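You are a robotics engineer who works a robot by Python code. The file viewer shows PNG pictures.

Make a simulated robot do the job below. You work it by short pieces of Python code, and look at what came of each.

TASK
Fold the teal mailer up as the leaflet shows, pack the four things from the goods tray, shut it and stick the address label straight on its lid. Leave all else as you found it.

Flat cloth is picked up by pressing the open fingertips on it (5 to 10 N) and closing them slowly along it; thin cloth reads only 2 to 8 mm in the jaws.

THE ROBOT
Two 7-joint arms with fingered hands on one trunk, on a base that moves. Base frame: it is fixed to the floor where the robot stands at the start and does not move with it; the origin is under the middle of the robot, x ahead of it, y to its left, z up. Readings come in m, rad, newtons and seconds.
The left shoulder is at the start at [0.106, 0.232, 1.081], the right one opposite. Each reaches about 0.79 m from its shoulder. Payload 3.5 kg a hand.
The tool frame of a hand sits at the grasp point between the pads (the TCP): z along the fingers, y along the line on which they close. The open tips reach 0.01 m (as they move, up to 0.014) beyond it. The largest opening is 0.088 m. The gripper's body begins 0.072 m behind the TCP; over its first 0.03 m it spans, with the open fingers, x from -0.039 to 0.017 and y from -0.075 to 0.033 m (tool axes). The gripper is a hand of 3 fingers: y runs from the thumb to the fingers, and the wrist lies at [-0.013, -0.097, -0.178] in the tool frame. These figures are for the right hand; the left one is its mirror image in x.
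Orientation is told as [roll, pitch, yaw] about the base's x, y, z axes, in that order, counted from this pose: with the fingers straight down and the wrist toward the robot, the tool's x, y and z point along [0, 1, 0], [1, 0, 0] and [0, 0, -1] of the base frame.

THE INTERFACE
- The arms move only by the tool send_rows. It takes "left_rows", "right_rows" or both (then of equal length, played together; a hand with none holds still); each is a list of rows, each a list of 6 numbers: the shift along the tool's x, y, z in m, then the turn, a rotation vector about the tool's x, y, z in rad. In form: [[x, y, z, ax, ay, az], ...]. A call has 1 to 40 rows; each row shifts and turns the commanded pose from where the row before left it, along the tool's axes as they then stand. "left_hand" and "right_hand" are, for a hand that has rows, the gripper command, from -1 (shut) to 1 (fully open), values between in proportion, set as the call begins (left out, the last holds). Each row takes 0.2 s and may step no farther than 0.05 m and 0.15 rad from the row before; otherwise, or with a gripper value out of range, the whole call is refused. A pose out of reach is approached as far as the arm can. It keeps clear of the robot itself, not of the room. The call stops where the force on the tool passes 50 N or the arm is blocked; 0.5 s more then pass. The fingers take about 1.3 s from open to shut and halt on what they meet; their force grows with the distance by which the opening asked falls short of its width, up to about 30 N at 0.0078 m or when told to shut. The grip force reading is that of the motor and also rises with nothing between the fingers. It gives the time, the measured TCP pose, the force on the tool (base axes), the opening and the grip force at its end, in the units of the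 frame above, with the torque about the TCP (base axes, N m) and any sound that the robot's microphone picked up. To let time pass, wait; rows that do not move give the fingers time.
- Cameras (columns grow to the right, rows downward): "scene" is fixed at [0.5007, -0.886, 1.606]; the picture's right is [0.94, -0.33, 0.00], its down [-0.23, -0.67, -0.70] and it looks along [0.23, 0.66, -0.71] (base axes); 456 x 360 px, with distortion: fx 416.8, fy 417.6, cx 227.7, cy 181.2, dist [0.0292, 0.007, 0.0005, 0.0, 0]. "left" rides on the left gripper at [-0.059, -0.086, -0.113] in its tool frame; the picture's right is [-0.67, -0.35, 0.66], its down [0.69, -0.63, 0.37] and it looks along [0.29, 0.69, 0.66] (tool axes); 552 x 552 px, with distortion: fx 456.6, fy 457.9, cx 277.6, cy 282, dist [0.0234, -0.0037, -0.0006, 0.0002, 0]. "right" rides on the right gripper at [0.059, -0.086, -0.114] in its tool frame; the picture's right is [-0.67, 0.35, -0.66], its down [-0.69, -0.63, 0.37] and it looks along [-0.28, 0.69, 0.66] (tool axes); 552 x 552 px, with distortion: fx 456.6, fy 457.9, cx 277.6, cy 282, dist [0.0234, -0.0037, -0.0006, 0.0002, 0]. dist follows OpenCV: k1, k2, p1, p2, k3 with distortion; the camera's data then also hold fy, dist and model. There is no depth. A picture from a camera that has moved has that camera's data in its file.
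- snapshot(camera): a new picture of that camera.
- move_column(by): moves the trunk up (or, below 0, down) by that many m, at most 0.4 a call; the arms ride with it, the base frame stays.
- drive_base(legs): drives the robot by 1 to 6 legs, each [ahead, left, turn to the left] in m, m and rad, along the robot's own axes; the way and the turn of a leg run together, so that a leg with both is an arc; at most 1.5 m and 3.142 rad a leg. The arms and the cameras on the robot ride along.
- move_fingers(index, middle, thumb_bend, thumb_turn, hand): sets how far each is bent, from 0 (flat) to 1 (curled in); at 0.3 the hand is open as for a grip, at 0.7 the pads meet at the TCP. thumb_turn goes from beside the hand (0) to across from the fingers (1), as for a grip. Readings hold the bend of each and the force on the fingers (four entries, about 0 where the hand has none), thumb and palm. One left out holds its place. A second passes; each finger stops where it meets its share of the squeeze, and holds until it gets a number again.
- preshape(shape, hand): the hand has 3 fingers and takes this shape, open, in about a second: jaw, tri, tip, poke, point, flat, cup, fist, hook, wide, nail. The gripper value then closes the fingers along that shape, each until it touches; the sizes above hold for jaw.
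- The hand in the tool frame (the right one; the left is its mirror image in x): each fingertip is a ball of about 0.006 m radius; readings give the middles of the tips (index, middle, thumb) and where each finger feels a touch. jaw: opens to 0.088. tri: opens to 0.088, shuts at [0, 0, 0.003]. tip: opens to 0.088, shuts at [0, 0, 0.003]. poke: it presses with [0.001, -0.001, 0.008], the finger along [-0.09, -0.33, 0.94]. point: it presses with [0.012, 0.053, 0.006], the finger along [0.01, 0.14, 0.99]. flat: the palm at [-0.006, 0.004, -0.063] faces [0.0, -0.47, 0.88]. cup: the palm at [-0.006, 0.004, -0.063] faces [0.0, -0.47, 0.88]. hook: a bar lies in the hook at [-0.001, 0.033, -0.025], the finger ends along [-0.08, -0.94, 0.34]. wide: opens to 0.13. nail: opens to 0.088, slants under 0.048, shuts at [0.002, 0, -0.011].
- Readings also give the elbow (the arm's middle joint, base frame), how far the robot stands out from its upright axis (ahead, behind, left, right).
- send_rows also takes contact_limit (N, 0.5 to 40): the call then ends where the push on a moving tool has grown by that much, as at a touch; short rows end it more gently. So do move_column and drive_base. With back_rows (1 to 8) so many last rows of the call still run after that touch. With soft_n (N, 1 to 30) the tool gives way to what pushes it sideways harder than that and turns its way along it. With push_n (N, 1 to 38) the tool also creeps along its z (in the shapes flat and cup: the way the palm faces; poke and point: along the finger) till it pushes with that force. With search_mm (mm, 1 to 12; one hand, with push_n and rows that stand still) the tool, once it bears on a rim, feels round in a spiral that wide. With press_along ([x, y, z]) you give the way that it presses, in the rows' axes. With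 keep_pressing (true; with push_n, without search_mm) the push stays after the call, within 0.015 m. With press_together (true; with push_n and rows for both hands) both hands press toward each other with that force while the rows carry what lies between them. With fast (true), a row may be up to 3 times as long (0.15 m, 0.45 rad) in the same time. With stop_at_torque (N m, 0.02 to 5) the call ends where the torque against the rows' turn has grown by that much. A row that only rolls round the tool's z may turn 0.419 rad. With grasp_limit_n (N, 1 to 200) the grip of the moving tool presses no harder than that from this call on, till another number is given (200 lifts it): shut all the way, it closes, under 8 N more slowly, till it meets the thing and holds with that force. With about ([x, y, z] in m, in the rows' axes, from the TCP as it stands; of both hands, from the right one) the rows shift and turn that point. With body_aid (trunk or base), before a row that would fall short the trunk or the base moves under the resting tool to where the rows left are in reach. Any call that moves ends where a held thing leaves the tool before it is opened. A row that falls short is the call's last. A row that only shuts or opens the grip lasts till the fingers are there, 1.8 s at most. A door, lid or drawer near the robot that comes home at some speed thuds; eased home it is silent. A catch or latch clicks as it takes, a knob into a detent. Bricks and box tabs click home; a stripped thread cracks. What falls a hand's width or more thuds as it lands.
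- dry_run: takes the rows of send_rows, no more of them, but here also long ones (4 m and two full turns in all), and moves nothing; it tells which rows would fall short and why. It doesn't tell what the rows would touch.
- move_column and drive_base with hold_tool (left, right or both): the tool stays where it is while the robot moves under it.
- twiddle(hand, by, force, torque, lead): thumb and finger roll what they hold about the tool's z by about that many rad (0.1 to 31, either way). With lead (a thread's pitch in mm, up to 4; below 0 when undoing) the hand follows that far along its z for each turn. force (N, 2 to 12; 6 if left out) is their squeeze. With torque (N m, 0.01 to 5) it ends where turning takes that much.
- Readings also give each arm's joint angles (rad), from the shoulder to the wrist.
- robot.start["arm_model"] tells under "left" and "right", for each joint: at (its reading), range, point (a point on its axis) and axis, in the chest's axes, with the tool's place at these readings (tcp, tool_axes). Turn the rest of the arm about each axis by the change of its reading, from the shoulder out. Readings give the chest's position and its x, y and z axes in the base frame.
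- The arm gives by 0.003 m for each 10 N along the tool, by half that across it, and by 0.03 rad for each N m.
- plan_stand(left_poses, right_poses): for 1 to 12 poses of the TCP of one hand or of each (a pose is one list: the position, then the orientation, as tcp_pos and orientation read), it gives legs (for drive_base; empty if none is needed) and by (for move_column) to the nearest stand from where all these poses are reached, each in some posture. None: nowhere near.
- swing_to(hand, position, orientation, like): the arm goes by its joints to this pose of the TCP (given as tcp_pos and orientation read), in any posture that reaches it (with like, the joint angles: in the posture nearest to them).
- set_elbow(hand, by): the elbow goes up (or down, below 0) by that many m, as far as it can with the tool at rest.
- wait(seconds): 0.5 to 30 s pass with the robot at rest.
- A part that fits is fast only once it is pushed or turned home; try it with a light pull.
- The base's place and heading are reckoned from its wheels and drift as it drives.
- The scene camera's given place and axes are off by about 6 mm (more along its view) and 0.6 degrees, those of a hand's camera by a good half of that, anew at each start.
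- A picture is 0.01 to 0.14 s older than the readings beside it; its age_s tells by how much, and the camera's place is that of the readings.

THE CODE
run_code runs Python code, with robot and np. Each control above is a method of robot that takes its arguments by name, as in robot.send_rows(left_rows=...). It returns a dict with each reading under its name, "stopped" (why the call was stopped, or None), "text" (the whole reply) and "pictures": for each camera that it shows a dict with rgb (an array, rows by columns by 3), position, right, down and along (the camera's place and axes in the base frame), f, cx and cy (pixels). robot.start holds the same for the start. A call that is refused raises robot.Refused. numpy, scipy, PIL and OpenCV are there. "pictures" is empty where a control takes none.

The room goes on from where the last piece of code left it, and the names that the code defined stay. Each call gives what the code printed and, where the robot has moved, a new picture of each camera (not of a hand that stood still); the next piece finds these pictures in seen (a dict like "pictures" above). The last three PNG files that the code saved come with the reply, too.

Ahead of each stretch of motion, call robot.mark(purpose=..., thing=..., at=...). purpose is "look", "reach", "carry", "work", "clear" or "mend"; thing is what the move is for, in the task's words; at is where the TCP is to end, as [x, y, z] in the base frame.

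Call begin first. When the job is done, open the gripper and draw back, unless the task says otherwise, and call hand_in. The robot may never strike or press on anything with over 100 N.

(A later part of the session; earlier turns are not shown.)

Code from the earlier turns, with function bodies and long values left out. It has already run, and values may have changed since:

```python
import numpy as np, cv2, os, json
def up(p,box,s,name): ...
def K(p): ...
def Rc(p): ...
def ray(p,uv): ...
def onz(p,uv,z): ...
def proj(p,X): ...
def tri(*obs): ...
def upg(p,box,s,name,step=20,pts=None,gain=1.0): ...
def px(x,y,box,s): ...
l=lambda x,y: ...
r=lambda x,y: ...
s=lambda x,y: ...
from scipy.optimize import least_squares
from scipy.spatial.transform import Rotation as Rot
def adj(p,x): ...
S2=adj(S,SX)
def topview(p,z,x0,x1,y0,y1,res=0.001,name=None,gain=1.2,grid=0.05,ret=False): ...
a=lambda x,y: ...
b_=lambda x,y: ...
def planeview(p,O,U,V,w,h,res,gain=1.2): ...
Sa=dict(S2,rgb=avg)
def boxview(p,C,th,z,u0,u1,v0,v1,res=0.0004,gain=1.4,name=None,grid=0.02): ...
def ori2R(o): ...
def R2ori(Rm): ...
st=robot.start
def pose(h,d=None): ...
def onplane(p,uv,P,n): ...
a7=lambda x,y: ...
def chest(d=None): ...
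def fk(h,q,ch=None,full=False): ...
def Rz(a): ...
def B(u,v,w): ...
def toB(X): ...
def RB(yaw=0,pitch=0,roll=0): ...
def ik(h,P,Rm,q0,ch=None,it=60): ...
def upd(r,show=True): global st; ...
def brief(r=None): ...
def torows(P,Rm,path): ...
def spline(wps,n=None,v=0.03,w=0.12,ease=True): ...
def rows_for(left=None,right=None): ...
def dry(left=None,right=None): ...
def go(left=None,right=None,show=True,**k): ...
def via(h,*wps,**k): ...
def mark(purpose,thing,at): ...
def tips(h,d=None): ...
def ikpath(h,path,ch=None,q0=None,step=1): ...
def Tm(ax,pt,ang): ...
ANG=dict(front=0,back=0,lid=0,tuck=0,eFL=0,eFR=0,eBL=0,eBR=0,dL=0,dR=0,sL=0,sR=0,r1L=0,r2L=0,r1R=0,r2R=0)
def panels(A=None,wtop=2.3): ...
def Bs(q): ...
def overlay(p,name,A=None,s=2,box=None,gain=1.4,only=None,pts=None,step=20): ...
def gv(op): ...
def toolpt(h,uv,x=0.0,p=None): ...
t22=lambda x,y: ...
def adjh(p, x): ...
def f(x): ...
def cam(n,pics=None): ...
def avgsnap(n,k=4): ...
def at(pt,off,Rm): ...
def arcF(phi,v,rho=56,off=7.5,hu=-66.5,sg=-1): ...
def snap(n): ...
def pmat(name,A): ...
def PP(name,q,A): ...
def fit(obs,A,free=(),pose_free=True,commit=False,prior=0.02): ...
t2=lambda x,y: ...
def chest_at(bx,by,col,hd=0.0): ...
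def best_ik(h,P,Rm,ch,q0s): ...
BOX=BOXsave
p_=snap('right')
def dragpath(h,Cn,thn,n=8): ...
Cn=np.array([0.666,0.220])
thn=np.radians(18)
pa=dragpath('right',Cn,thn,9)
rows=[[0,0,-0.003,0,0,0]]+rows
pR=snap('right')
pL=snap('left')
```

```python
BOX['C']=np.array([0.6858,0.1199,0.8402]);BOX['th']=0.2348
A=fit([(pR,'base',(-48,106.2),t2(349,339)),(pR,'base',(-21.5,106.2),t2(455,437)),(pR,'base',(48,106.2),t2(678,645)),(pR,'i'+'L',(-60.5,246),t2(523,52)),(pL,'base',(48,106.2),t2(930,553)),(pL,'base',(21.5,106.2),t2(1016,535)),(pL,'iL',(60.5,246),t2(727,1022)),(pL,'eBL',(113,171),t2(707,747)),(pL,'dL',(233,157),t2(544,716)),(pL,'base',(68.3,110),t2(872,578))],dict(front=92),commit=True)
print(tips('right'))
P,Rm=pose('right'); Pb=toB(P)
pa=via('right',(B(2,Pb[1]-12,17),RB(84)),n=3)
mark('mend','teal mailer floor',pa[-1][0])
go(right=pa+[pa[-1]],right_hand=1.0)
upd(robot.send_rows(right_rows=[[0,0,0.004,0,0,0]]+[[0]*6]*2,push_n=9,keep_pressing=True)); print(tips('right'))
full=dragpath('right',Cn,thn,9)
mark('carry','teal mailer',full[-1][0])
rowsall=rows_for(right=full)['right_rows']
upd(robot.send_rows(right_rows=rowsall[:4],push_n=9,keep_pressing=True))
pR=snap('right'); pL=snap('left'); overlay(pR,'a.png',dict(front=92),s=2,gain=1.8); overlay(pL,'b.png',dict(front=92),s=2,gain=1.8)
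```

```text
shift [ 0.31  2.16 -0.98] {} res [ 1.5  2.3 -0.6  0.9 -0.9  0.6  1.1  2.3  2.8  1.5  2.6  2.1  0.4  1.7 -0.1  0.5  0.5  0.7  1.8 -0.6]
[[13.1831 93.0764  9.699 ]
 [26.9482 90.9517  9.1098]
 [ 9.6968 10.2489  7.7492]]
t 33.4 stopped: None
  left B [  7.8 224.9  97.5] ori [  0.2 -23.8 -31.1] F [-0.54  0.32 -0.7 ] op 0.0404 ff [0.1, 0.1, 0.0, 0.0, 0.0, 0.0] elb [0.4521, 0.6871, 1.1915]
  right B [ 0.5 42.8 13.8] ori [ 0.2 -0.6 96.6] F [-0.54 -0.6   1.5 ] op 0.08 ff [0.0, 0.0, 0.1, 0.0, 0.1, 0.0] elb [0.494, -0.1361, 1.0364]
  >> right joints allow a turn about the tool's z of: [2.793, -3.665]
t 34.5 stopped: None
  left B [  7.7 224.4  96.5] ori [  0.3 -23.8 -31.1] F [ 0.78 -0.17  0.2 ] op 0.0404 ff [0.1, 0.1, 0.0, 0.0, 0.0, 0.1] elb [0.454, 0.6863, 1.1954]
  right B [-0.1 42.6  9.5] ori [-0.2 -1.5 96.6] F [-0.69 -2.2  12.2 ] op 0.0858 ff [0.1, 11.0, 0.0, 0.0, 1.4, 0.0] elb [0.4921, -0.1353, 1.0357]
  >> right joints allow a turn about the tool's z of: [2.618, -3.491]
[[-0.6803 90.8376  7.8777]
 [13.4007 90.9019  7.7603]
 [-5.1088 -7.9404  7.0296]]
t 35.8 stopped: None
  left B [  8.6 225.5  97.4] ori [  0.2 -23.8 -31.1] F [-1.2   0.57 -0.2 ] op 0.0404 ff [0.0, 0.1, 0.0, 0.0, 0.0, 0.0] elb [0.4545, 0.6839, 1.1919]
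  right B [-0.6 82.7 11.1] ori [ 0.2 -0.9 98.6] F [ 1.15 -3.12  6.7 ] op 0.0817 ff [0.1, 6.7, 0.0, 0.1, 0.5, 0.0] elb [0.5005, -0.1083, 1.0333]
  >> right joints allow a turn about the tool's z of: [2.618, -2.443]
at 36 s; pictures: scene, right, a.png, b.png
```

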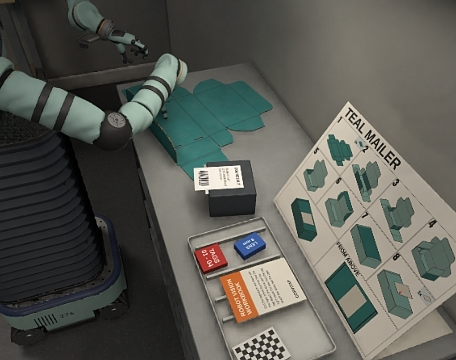

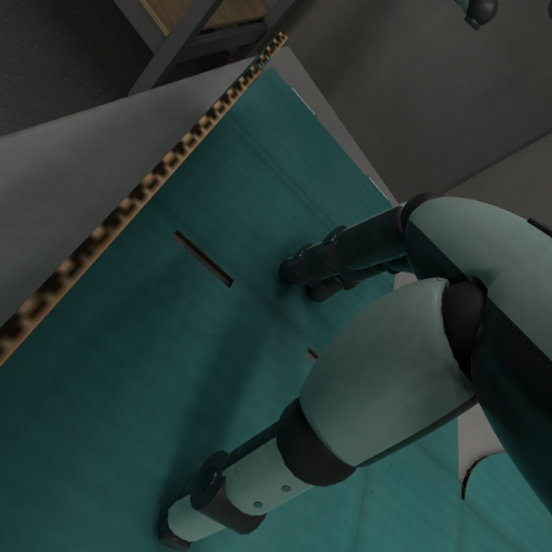

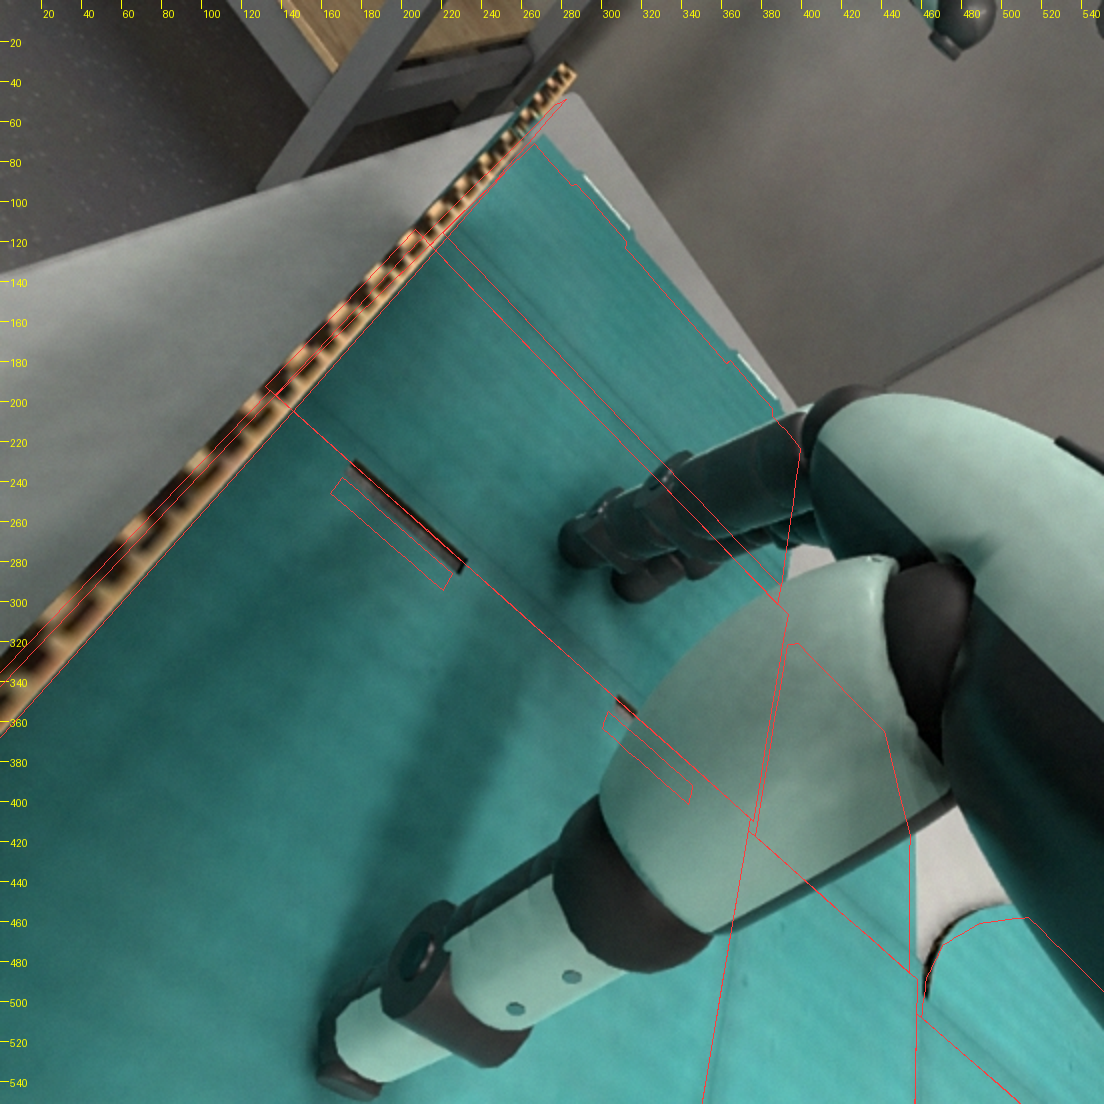

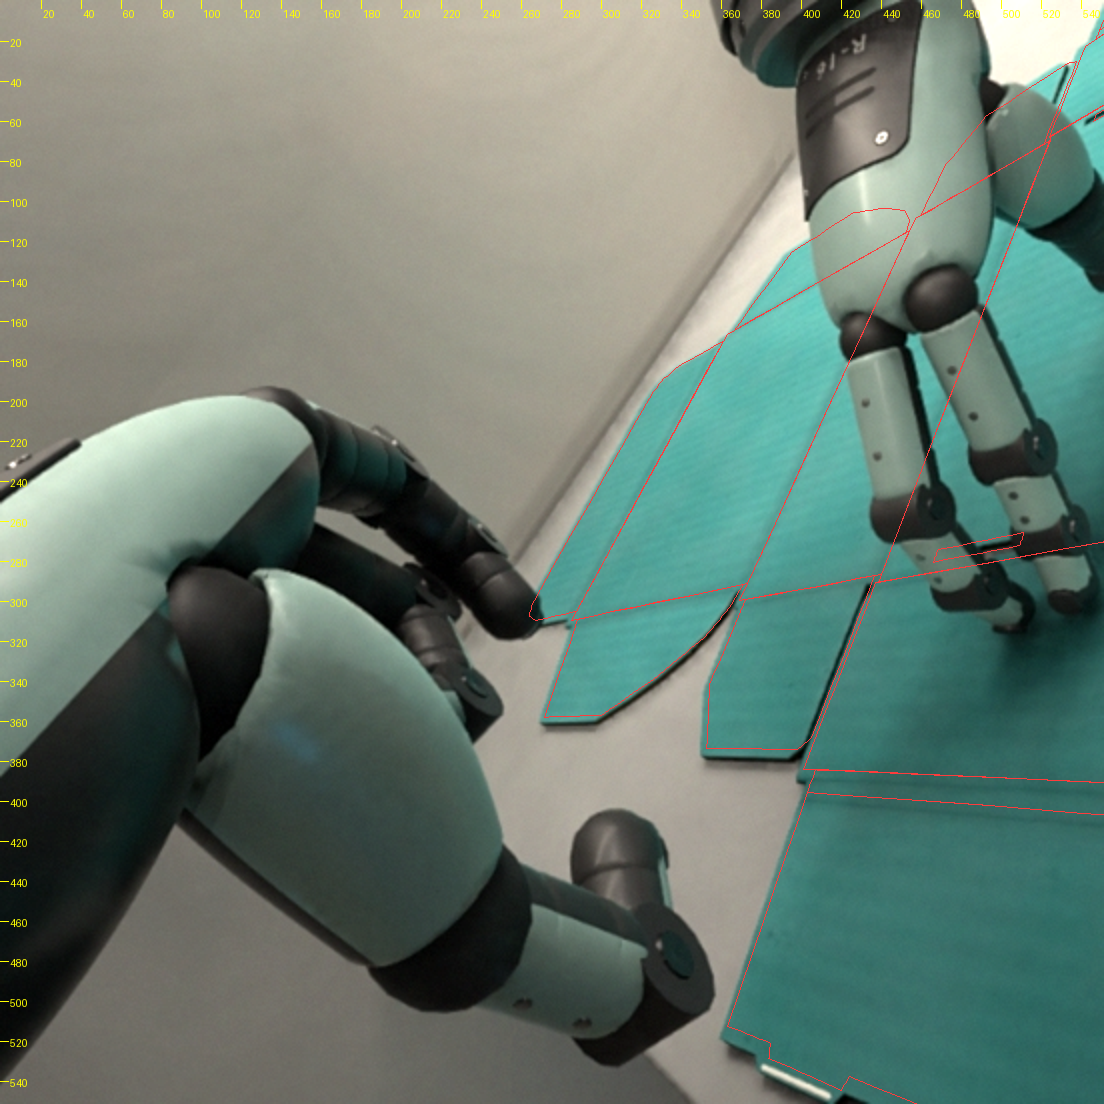

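```python
A=fit([(pR,'base',(-48,106.2),t2(351,465)),(pR,'base',(-21.5,106.2),t2(461,567)),(pR,'i'+'L',(-60.5,246),t2(541,133)),(pL,'iL',(60.5,246),t2(722,1035)),(pL,'eBL',(113,171),t2(703,755)),(pL,'dL',(233,157),t2(542,721)),(pL,'base',(68.3,110),t2(871,582))],dict(front=92),commit=True)
print(BOX,st['left_joint angles'])
for pit,rol in((0,0),(-12,0),(0,15),(0,-15)):
    Rg=RB(0,pit,rol); print(pit,rol)
    pa=via('left',at((-65,95,100),(0,0,-0.011),Rg),at((-65,85,50),(0,0,-0.011),Rg))
    q=ikpath('left',pa,step=100)
    P,Rm=pa[-1]; Rr=Rz(thn-BOX['th']); Pe=np.r_[Cn,BOX['C'][2]]+Rr@(P-BOX['C'])
    ikpath('left',spline([(P,Rm),(Pe,Rr@Rm)]),q0=q,step=100)
    r_=robot.dry_run(**rows_for(left=pa+spline([(P,Rm),(Pe,Rr@Rm)]))); print(r_['text'].split('\n')[0])
```

```text
shift [-2.11  3.77 -0.54] {} res [-1.8  1.9 -2.7 -0.6  0.9  4.  -1.3  2.4 -0.3  0.7  0.2  0.   1.   1.8]
{'C': array([0.684 , 0.1258, 0.8402]), 'th': np.float64(0.20818556303651947)} [1.312, 1.25, -1.677, 2.347, 0.169, -0.956, 1.95]
0 0
0 [ 1.33  1.17 -1.67  2.35  0.31 -1.11  1.99] 0.0 0.0 [0.47 0.67 1.18]
11 [ 1.38  0.38 -1.51  1.91  1.4  -2.13  2.78] 0.0 0.0 [0.55 0.47 1.11]
0 [ 1.37  0.43 -1.52  1.97  1.41 -2.15  2.83] 0.0 0.0 [0.55 0.48 1.11]
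3 [ 1.3   0.61 -1.53  2.18  1.44 -2.26  2.98] 0.0 0.0 [0.54 0.54 1.11]
every row is in reach
-12 0
0 [ 1.34  1.18 -1.67  2.35  0.32 -1.08  1.98] 0.0 0.0 [0.47 0.67 1.19]
12 [ 1.5   0.44 -1.56  1.85  1.52 -1.8   2.59] 0.0 0.0 [0.56 0.47 1.15]
0 [ 1.5   0.49 -1.57  1.92  1.52 -1.81  2.63] 0.0 0.0 [0.56 0.49 1.15]
3 [ 1.47  0.68 -1.62  2.13  1.49 -1.83  2.75] 0.0 0.0 [0.55 0.54 1.16]
every row is in reach
0 15
0 [ 1.34  1.17 -1.67  2.36  0.32 -1.12  1.98] 0.0 0.0 [0.47 0.67 1.19]
12 [ 1.5   0.25 -1.58  1.74  1.69 -2.28  2.78] 0.0 0.0 [0.56 0.42 1.14]
0 [ 1.5   0.3  -1.6   1.81  1.71 -2.29  2.84] 0.0 0.0 [0.56 0.43 1.14]
3 [ 1.61  0.46 -1.77  2.03  1.73 -2.16  2.98] 0.0 0.0 [0.57 0.47 1.18]
every row is in reach
0 -15
0 [ 1.32  1.17 -1.66  2.35  0.28 -1.08  2.  ] 0.0 0.0 [0.47 0.67 1.18]
11 [ 1.25  0.5  -1.47  2.04  1.08 -1.92  2.76] 0.0 0.0 [0.54 0.51 1.09]
0 [ 1.23  0.55 -1.47  2.1   1.08 -1.95  2.8 ] 0.0 0.0 [0.54 0.53 1.09]
3 [ 1.15  0.73 -1.48  2.29  1.06 -2.02  2.9 ] 0.0 0.0 [0.51 0.58 1.09]
every row is in reach
at 37 s; pictures: scene
```

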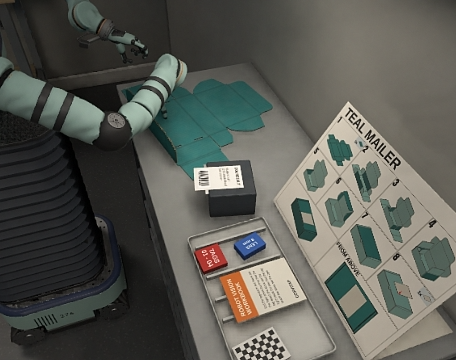

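```python
Rg=RB(0,-12)
mark('reach','teal mailer front wall',B(-65,85,47))
upd(robot.preshape(shape='jaw',hand='left'),False)
pl_=via('left',(B(-35,175,108),RB(-22,6)),(B(-62,100,98),Rg),(B(-65,86,78),Rg),(B(-65,85,48),Rg),v=0.025,w=0.1)
n=len(pl_)
pr_=via('right',(B(2,70,30),RB(85)),(B(12,0,35),RB(85)),n=6)
ikpath('left',pl_,step=3)
go(pl_,pr_,left_hand=gv(0.045))
print(tips('left'),tips('right'))
overlay(snap('left'),'a.png',dict(front=92),s=2,gain=1.8)
```

```text
0 [ 1.35  1.21 -1.68  2.35  0.29 -1.04  1.96] 0.0 0.0 [0.47 0.68 1.19]
3 [ 1.43  1.08 -1.65  2.39  0.68 -1.37  2.08] 0.0 0.0 [0.5  0.65 1.2 ]
6 [ 1.54  0.87 -1.6   2.32  1.13 -1.67  2.32] 0.0 0.0 [0.53 0.59 1.2 ]
9 [ 1.63  0.67 -1.57  2.13  1.48 -1.77  2.52] 0.0 0.0 [0.56 0.53 1.21]
12 [ 1.66  0.51 -1.56  1.93  1.67 -1.78  2.59] 0.0 0.0 [0.57 0.48 1.21]
15 [ 1.57  0.44 -1.6   1.85  1.55 -1.74  2.59] 0.0 0.0 [0.56 0.47 1.17]
t 42.7 stopped: None
  left B [-67.5  85.6  48.7] ori [ 0. 12. 12.] F [-0.36 -0.23 -0.1 ] op 0.0442 ff [0.0, 0.0, 0.1, 0.0, 0.1, 0.0] elb [0.5673, 0.4646, 1.1768]
  right B [13.2 -1.7 31.6] ori [ 0.3  0.6 97.5] F [-0.3  -0.45 -0.9 ] op 0.0868 ff [0.0, 0.0, 0.0, 0.0, 0.0, 0.1] elb [0.496, -0.1476, 1.0553]
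  >> left joints allow a turn about the tool's z of: [3.316, -0.873] | right joints allow a turn about the tool's z of: [1.745, -3.316]
[[-41.1449  80.478   39.8168]
 [-40.9819  94.9782  39.6773]
 [-95.9905  85.1334  53.5509]] [[ 11.459   46.4415  28.2063]
 [ 27.1274  46.7195  27.9963]
 [  8.8014 -51.9206  31.4574]]
at 43 s; pictures: scene, right, left, a.png
```

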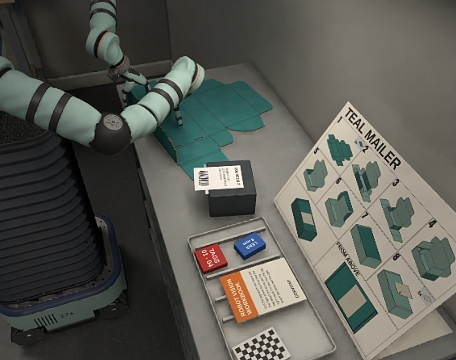

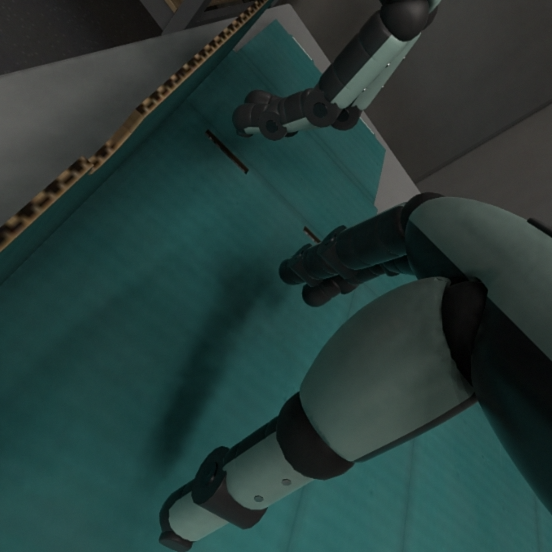

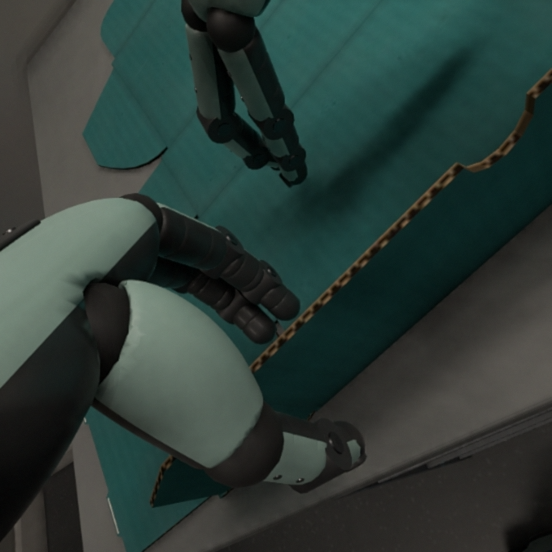

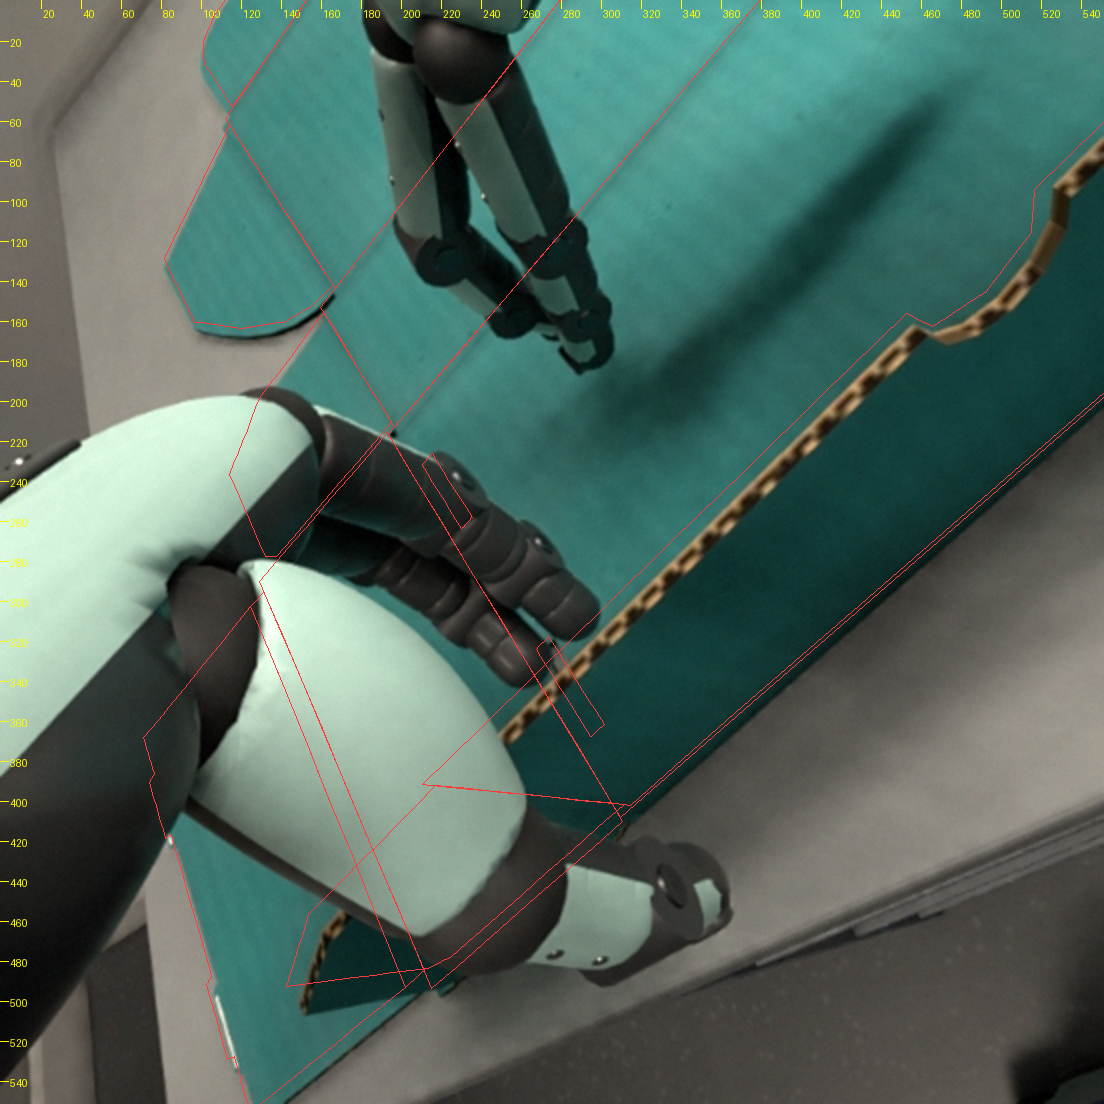

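```python
pL=snap('left')
te=onz(pL,[t2(147,905),t2(167,1100),t2(85,400),t2(57,150)],0.8402); print('left edge',te)
fe=onz(pL,[t2(440,1095),t2(1100,790)],0.8402); print('front edge',fe)
Cn=np.array([0.668,te[:3,1].mean()-0.171]); print(Cn)
mark('work','teal mailer front wall',pose('left')[0])
upd(robot.send_rows(left_rows=[[0]*6],left_hand=-1,grasp_limit_n=14)); print(tips('left'),st['left_grip_force'])
pa=dragpath('left',Cn,thn,9)
mark('carry','teal mailer',pa[-1][0])
go(left=pa)
BOX['C']=np.r_[Cn,BOX['C'][2]];BOX['th']=thn
brief()
pR=snap('right'); pL=snap('left'); overlay(pR,'a.png',dict(front=90),s=2,gain=1.8); overlay(pL,'b.png',dict(front=90),s=2,gain=1.8)
```

```text
left edge [[0.6413 0.3904 0.8402]
 [0.5867 0.3909 0.8402]
 [0.8558 0.3927 0.8402]
 [1.0247 0.3907 0.8402]]
front edge [[0.5604 0.2922 0.8402]
 [0.5639 0.1381 0.8402]]
[0.668  0.2203]
t 45.2 stopped: None
  left B [-67.4  85.3  49.1] ori [ 0.1 11.9 12. ] F [ 0.57 -0.22 -0.6 ] op 0.0 ff [11.2, 3.0, 0.1, 0.0, 14.3, 0.0] elb [0.5642, 0.4648, 1.1797]
  right B [13.2 -1.7 31.7] ori [ 0.3  0.6 97.5] F [-0.96 -0.21  0.5 ] op 0.0868 ff [0.1, 0.0, 0.1, 0.0, 0.0, 0.0] elb [0.496, -0.1476, 1.0553]
  >> left joints allow a turn about the tool's z of: [3.316, -0.873]
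[[-67.5973  75.3465  45.7483]
 [-66.1599  93.7463  46.9063]
 [-76.2854  83.4286  48.7196]] 14.6
t 47.5 stopped: None
  left B [-72.5 173.3  49.7] ori [-0.1 11.8 17.6] F [-0.22 -0.57  0.4 ] op 0.0 ff [8.0, 6.3, 0.0, 0.1, 14.1, 0.1] elb [0.5535, 0.5379, 1.1916]
  right B [13.3 -1.4 31.7] ori [ 0.3  0.6 97.5] F [-0.87 -0.23  0.5 ] op 0.0868 ff [0.0, 0.0, 0.0, 0.0, 0.0, 0.1] elb [0.4991, -0.1481, 1.0541]
  >> left joints allow a turn about the tool's z of: [1.396, -0.175]
t 47.5 stopped: None
  left B [-67.7  85.2  49.7] ori [-0.1 11.8 17.6] F [-0.28 -0.54  0.4 ] op 0.0 ff [8.0, 6.3, 0.0, 0.1, 14.1, 0.1] elb [0.5535, 0.5379, 1.1916]
  right B [ -0.9 -97.6  31.7] ori [ 0.3  0.6 97.5] F [-0.88 -0.13  0.5 ] op 0.0868 ff [0.0, 0.0, 0.0, 0.0, 0.0, 0.1] elb [0.4991, -0.1481, 1.0541]
  >> left joints allow a turn about the tool's z of: [1.396, -0.175]
at 47 s; pictures: scene, left, a.png, b.png
```

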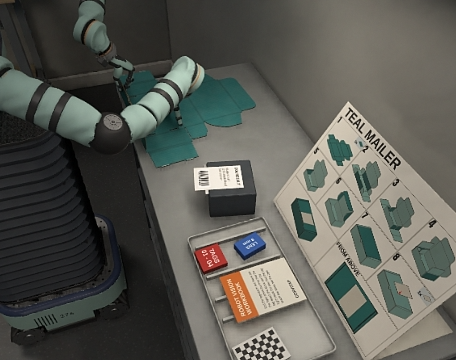

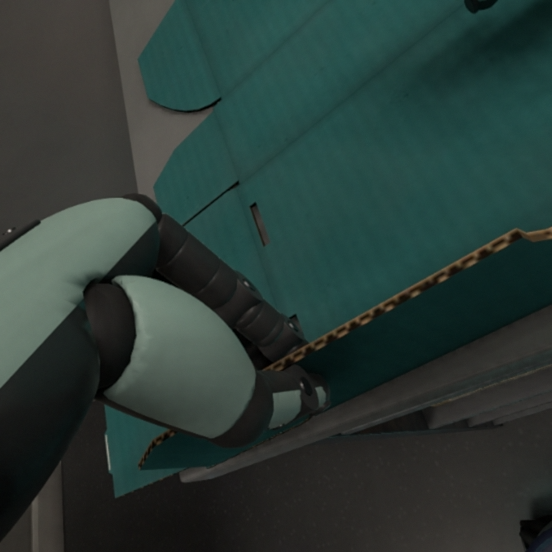

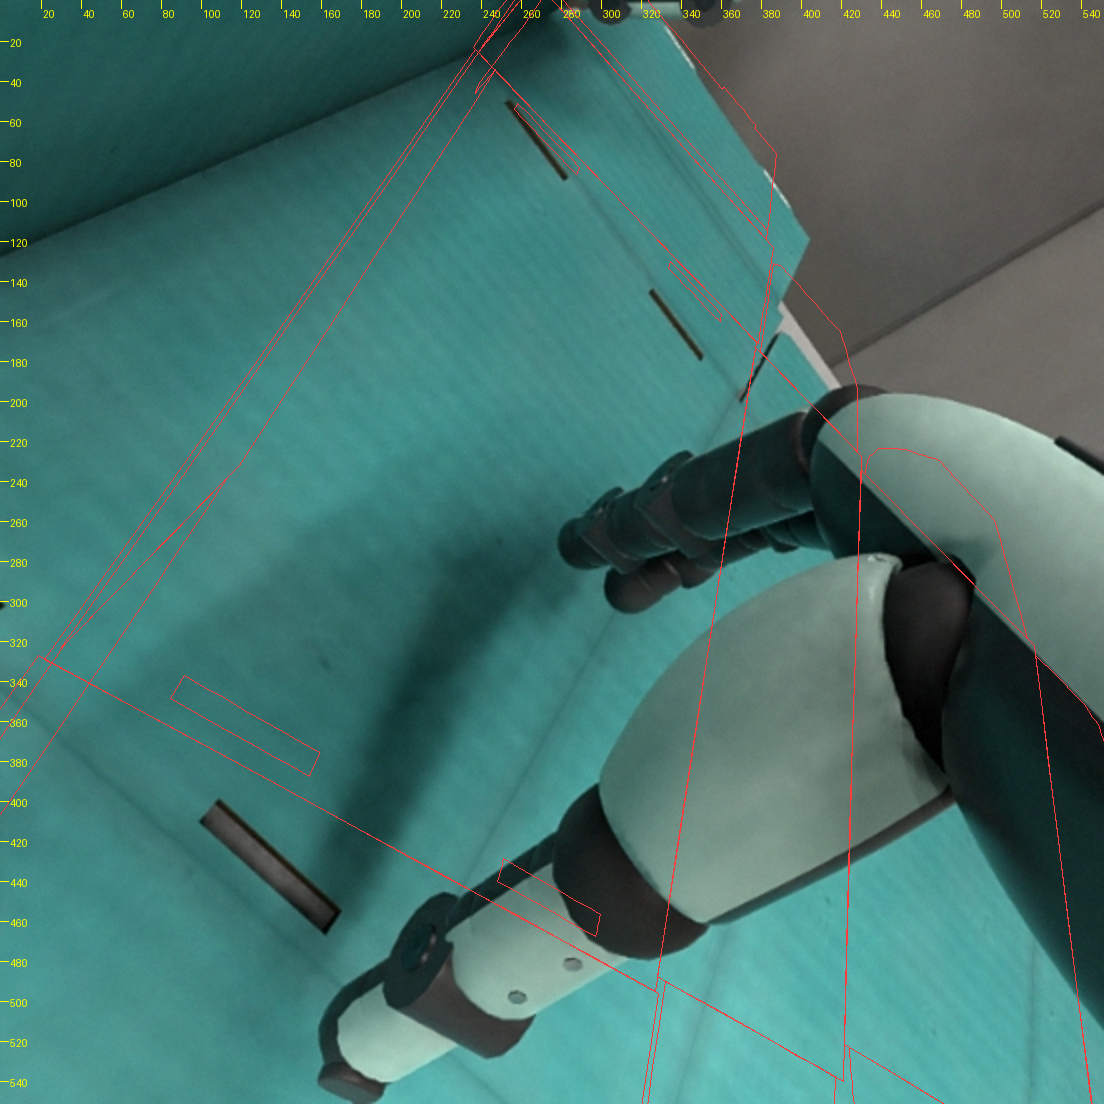

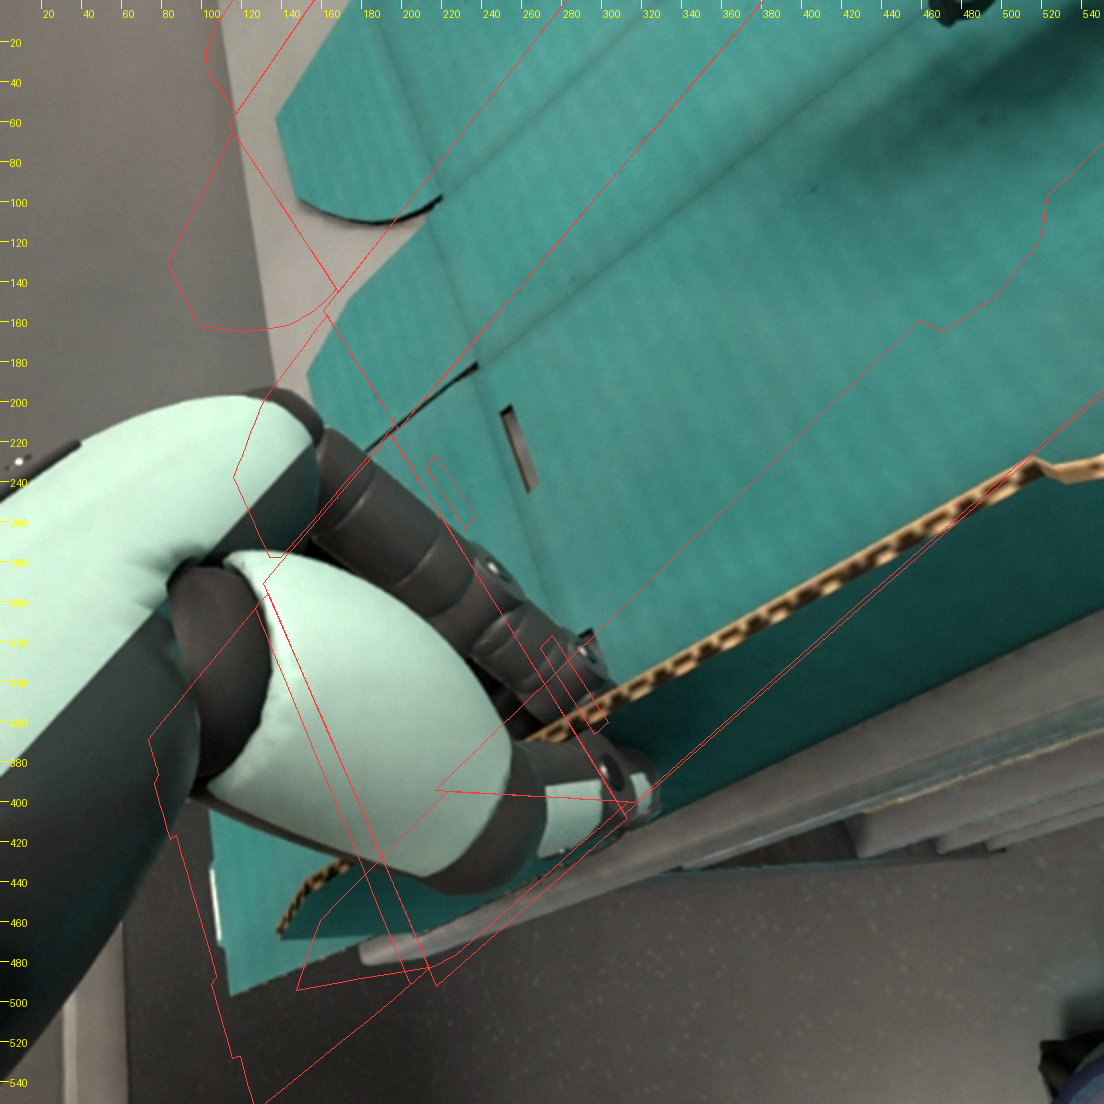

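```python
A=fit([(pR,'base',(-48,106.2),t2(508,102)),(pR,'base',(-21.5,106.2),t2(566,179)),(pR,'base',(21.5,106.2),t2(651,291)),(pR,'base',(48,106.2),t2(702,358)),(pR,'base',(-48,-104),t2(218,799)),(pR,'base',(-21.5,-104),t2(341,911)),(pR,'iL',(60.5,246),t2(810,239)),(pL,'iL',(-60.5,246),t2(231,993)),(pL,'eBL',(113,171),t2(306,375)),(pL,'dL',(233,157),t2(276,119)),(pL,'base',(68.3,110),t2(478,365)),(pL,'base',(48,106.2),t2(506,408)),(pL,'front',(-131,10,1),t2(1035,462))],dict(front=90),['front'],commit=True,prior=0.001)
print(BOX,np.degrees(BOX['th']),B(113,171,0),B(-66,112,0)); brief(); print(st['left_joint angles'],tips('left'))
```

```text
shift [14.13 -9.74 -3.44] {'front': np.float64(61.3)} res [ 19.9  31.6  20.8  25.3  22.7  17.   22.4  10.4 -21.  -27.  -14.4 -41.2  -0.8 -12.4  10.1   1.4 -27.6  10.9 -41.1  33.5 -33.6  -7.9 -30.9 -12.7  35.4 -34. ]
{'C': array([0.6821, 0.2106, 0.8402]), 'th': np.float64(0.2541855511957037)} 14.563759296720336 [0.7485 0.4045 0.8402] [0.5901 0.3024 0.8402]
t 47.5 stopped: None
  left B [-83.9  93.9  49.7] ori [-0.1 11.8 17.6] F [-0.25 -0.56  0.4 ] op 0.0 ff [8.0, 6.3, 0.0, 0.1, 14.1, 0.1] elb [0.5535, 0.5379, 1.1916]
  right B [ -6.3 -84.5  31.7] ori [ 0.3  0.6 97.5] F [-0.87 -0.19  0.5 ] op 0.0868 ff [0.0, 0.0, 0.0, 0.0, 0.0, 0.1] elb [0.4991, -0.1481, 1.0541]
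  >> left joints allow a turn about the tool's z of: [1.396, -0.175]
[1.559, 0.695, -1.681, 2.162, 1.501, -1.763, 2.77] [[-83.3872  92.0498  45.8365]
 [-81.7976 103.2519  45.5605]
 [-92.6747  95.3571  48.7511]]
at 47 s; pictures: none, as the robot has not moved
```

```python
def fit6(obs,A,free=()):
    C,th=BOX['C'].copy(),BOX['th']
    def f(x):
        AA=dict(A,**dict(zip(free,x[6:]))); Cn=C+x[:3]/1000; Rn=Rz(th+np.radians(x[5]))@Rot.from_euler('xy',np.radians(x[3:5])).as_matrix(); res=[]
        for p,nm,q,uv in obs: res+=list(proj(p,Cn+Rn@PP(nm,q,AA)/1000)-np.array(uv))
        return np.array(res)
    so=least_squares(f,np.r_[np.zeros(6),[dict(ANG,**A)[k] for k in free]])
    print('xyz,rollu,pitchv,yaw',np.round(so.x[:6],2),dict(zip(free,np.round(so.x[6:],1))),'res',np.round(so.fun,1)); return so.x
ob=[(pR,'base',(-48,106.2),t2(508,102)),(pR,'base',(-21.5,106.2),t2(566,179)),(pR,'base',(21.5,106.2),t2(651,291)),(pR,'base',(48,106.2),t2(702,358)),(pR,'base',(-48,-104),t2(218,799)),(pR,'base',(-21.5,-104),t2(341,911)),(pR,'iL',(60.5,246),t2(810,239)),(pL,'iL',(-60.5,246),t2(231,993)),(pL,'eBL',(113,171),t2(306,375)),(pL,'dL',(233,157),t2(276,119)),(pL,'base',(68.3,110),t2(478,365)),(pL,'base',(48,106.2),t2(506,408)),(pL,'front',(-131,10,1),t2(1035,462))]
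x=fit6(ob,dict(front=90),['front'])
ob2=ob[:4]+[(pR,'base',(21.5,-104),t2(218,799)),(pR,'base',(48,-104),t2(341,911))]+ob[6:]
x=fit6(ob2,dict(front=90),['front'])
```

```text
xyz,rollu,pitchv,yaw [ 1.43  0.98 -4.47 -1.48  4.02 -0.16] {'front': np.float64(55.5)} res [ 18.6  37.6  17.1  32.4  15.   25.3  12.2  19.2 -12.8 -27.3  -9.7 -40.5 -13.3  -0.8  18.1  -3.5  -9.1  18.6 -16.   49.  -21.6  -1.  -20.8  -7.   27.1 -26.3]
xyz,rollu,pitchv,yaw [-37.99  -9.97  -1.57   0.25   0.75 -10.28] {'front': np.float64(90.6)} res [-0.5  2.3 -1.5  0.7 -1.4  0.5 -2.2 -0.7  2.8 -0.9 -1.4 -5.2 -1.2 -0.3 -0.3 -2.4 -0.1 -1.8  0.5  2.4 -2.4 -2.1 -1.9 -0.7  2.8 -2. ]
at 47 s; pictures: none, as the robot has not moved
```

```python
A=fit(ob2,dict(front=90),['front'],commit=True,prior=0.001)
print(BOX,np.degrees(BOX['th']),B(113,171,0),B(-66,112,0))
P,Rm=pose('left')
dy=0.414-B(105,171,0)[1]; print(dy)
pa=via('left',(P+[0.002,dy,0],Rz(np.radians(3))@Rm),n=5)
mark('carry','teal mailer',pa[-1][0])
go(left=pa); print(st['left_joint angles'])
BOX['C']=BOX['C']+[0.002,dy,0]
pR=snap('right'); pL=snap('left'); overlay(pR,'a.png',dict(front=90),s=2,gain=1.8); overlay(pL,'b.png',dict(front=90),s=2,gain=1.8)
```

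```text
shift [-38.6  -10.69 -10.35] {'front': np.float64(91.8)} res [-1.1  1.2 -1.6 -0.7 -0.7 -1.  -1.  -2.2  2.4 -2.3 -0.4 -5.8 -0.3 -1.3  0.9 -2.1 -1.9 -3.4 -2.8 -1.3 -3.5 -3.6 -2.6 -1.9  4.1 -2.9]
{'C': array([0.6435, 0.1999, 0.8402]), 'th': np.float64(0.07354786639521874)} 4.2139823366380895 [0.7437 0.3787 0.8402] [0.5695 0.3067 0.8402]
0.03585034100546525
t 48.9 stopped: None
  left B [-54.6 121.   48.5] ori [ 0.1 12.  20.5] F [ 0.31 -1.23 -0.6 ] op 0.0002 ff [7.1, 6.9, 0.1, 0.1, 14.1, 0.0] elb [0.5425, 0.5707, 1.1989]
  right B [ 48.3 -76.4  31.7] ori [ 0.3  0.6 97.5] F [-0.05 -0.7   0.9 ] op 0.0868 ff [0.0, 0.0, 0.0, 0.0, 0.1, 0.0] elb [0.4991, -0.1481, 1.0541]
  >> left joints allow a turn about the tool's z of: [1.222, -0.175]
[1.534, 0.805, -1.695, 2.215, 1.471, -1.742, 2.758]
at 49 s; pictures: scene, left, a.png, b.png
```

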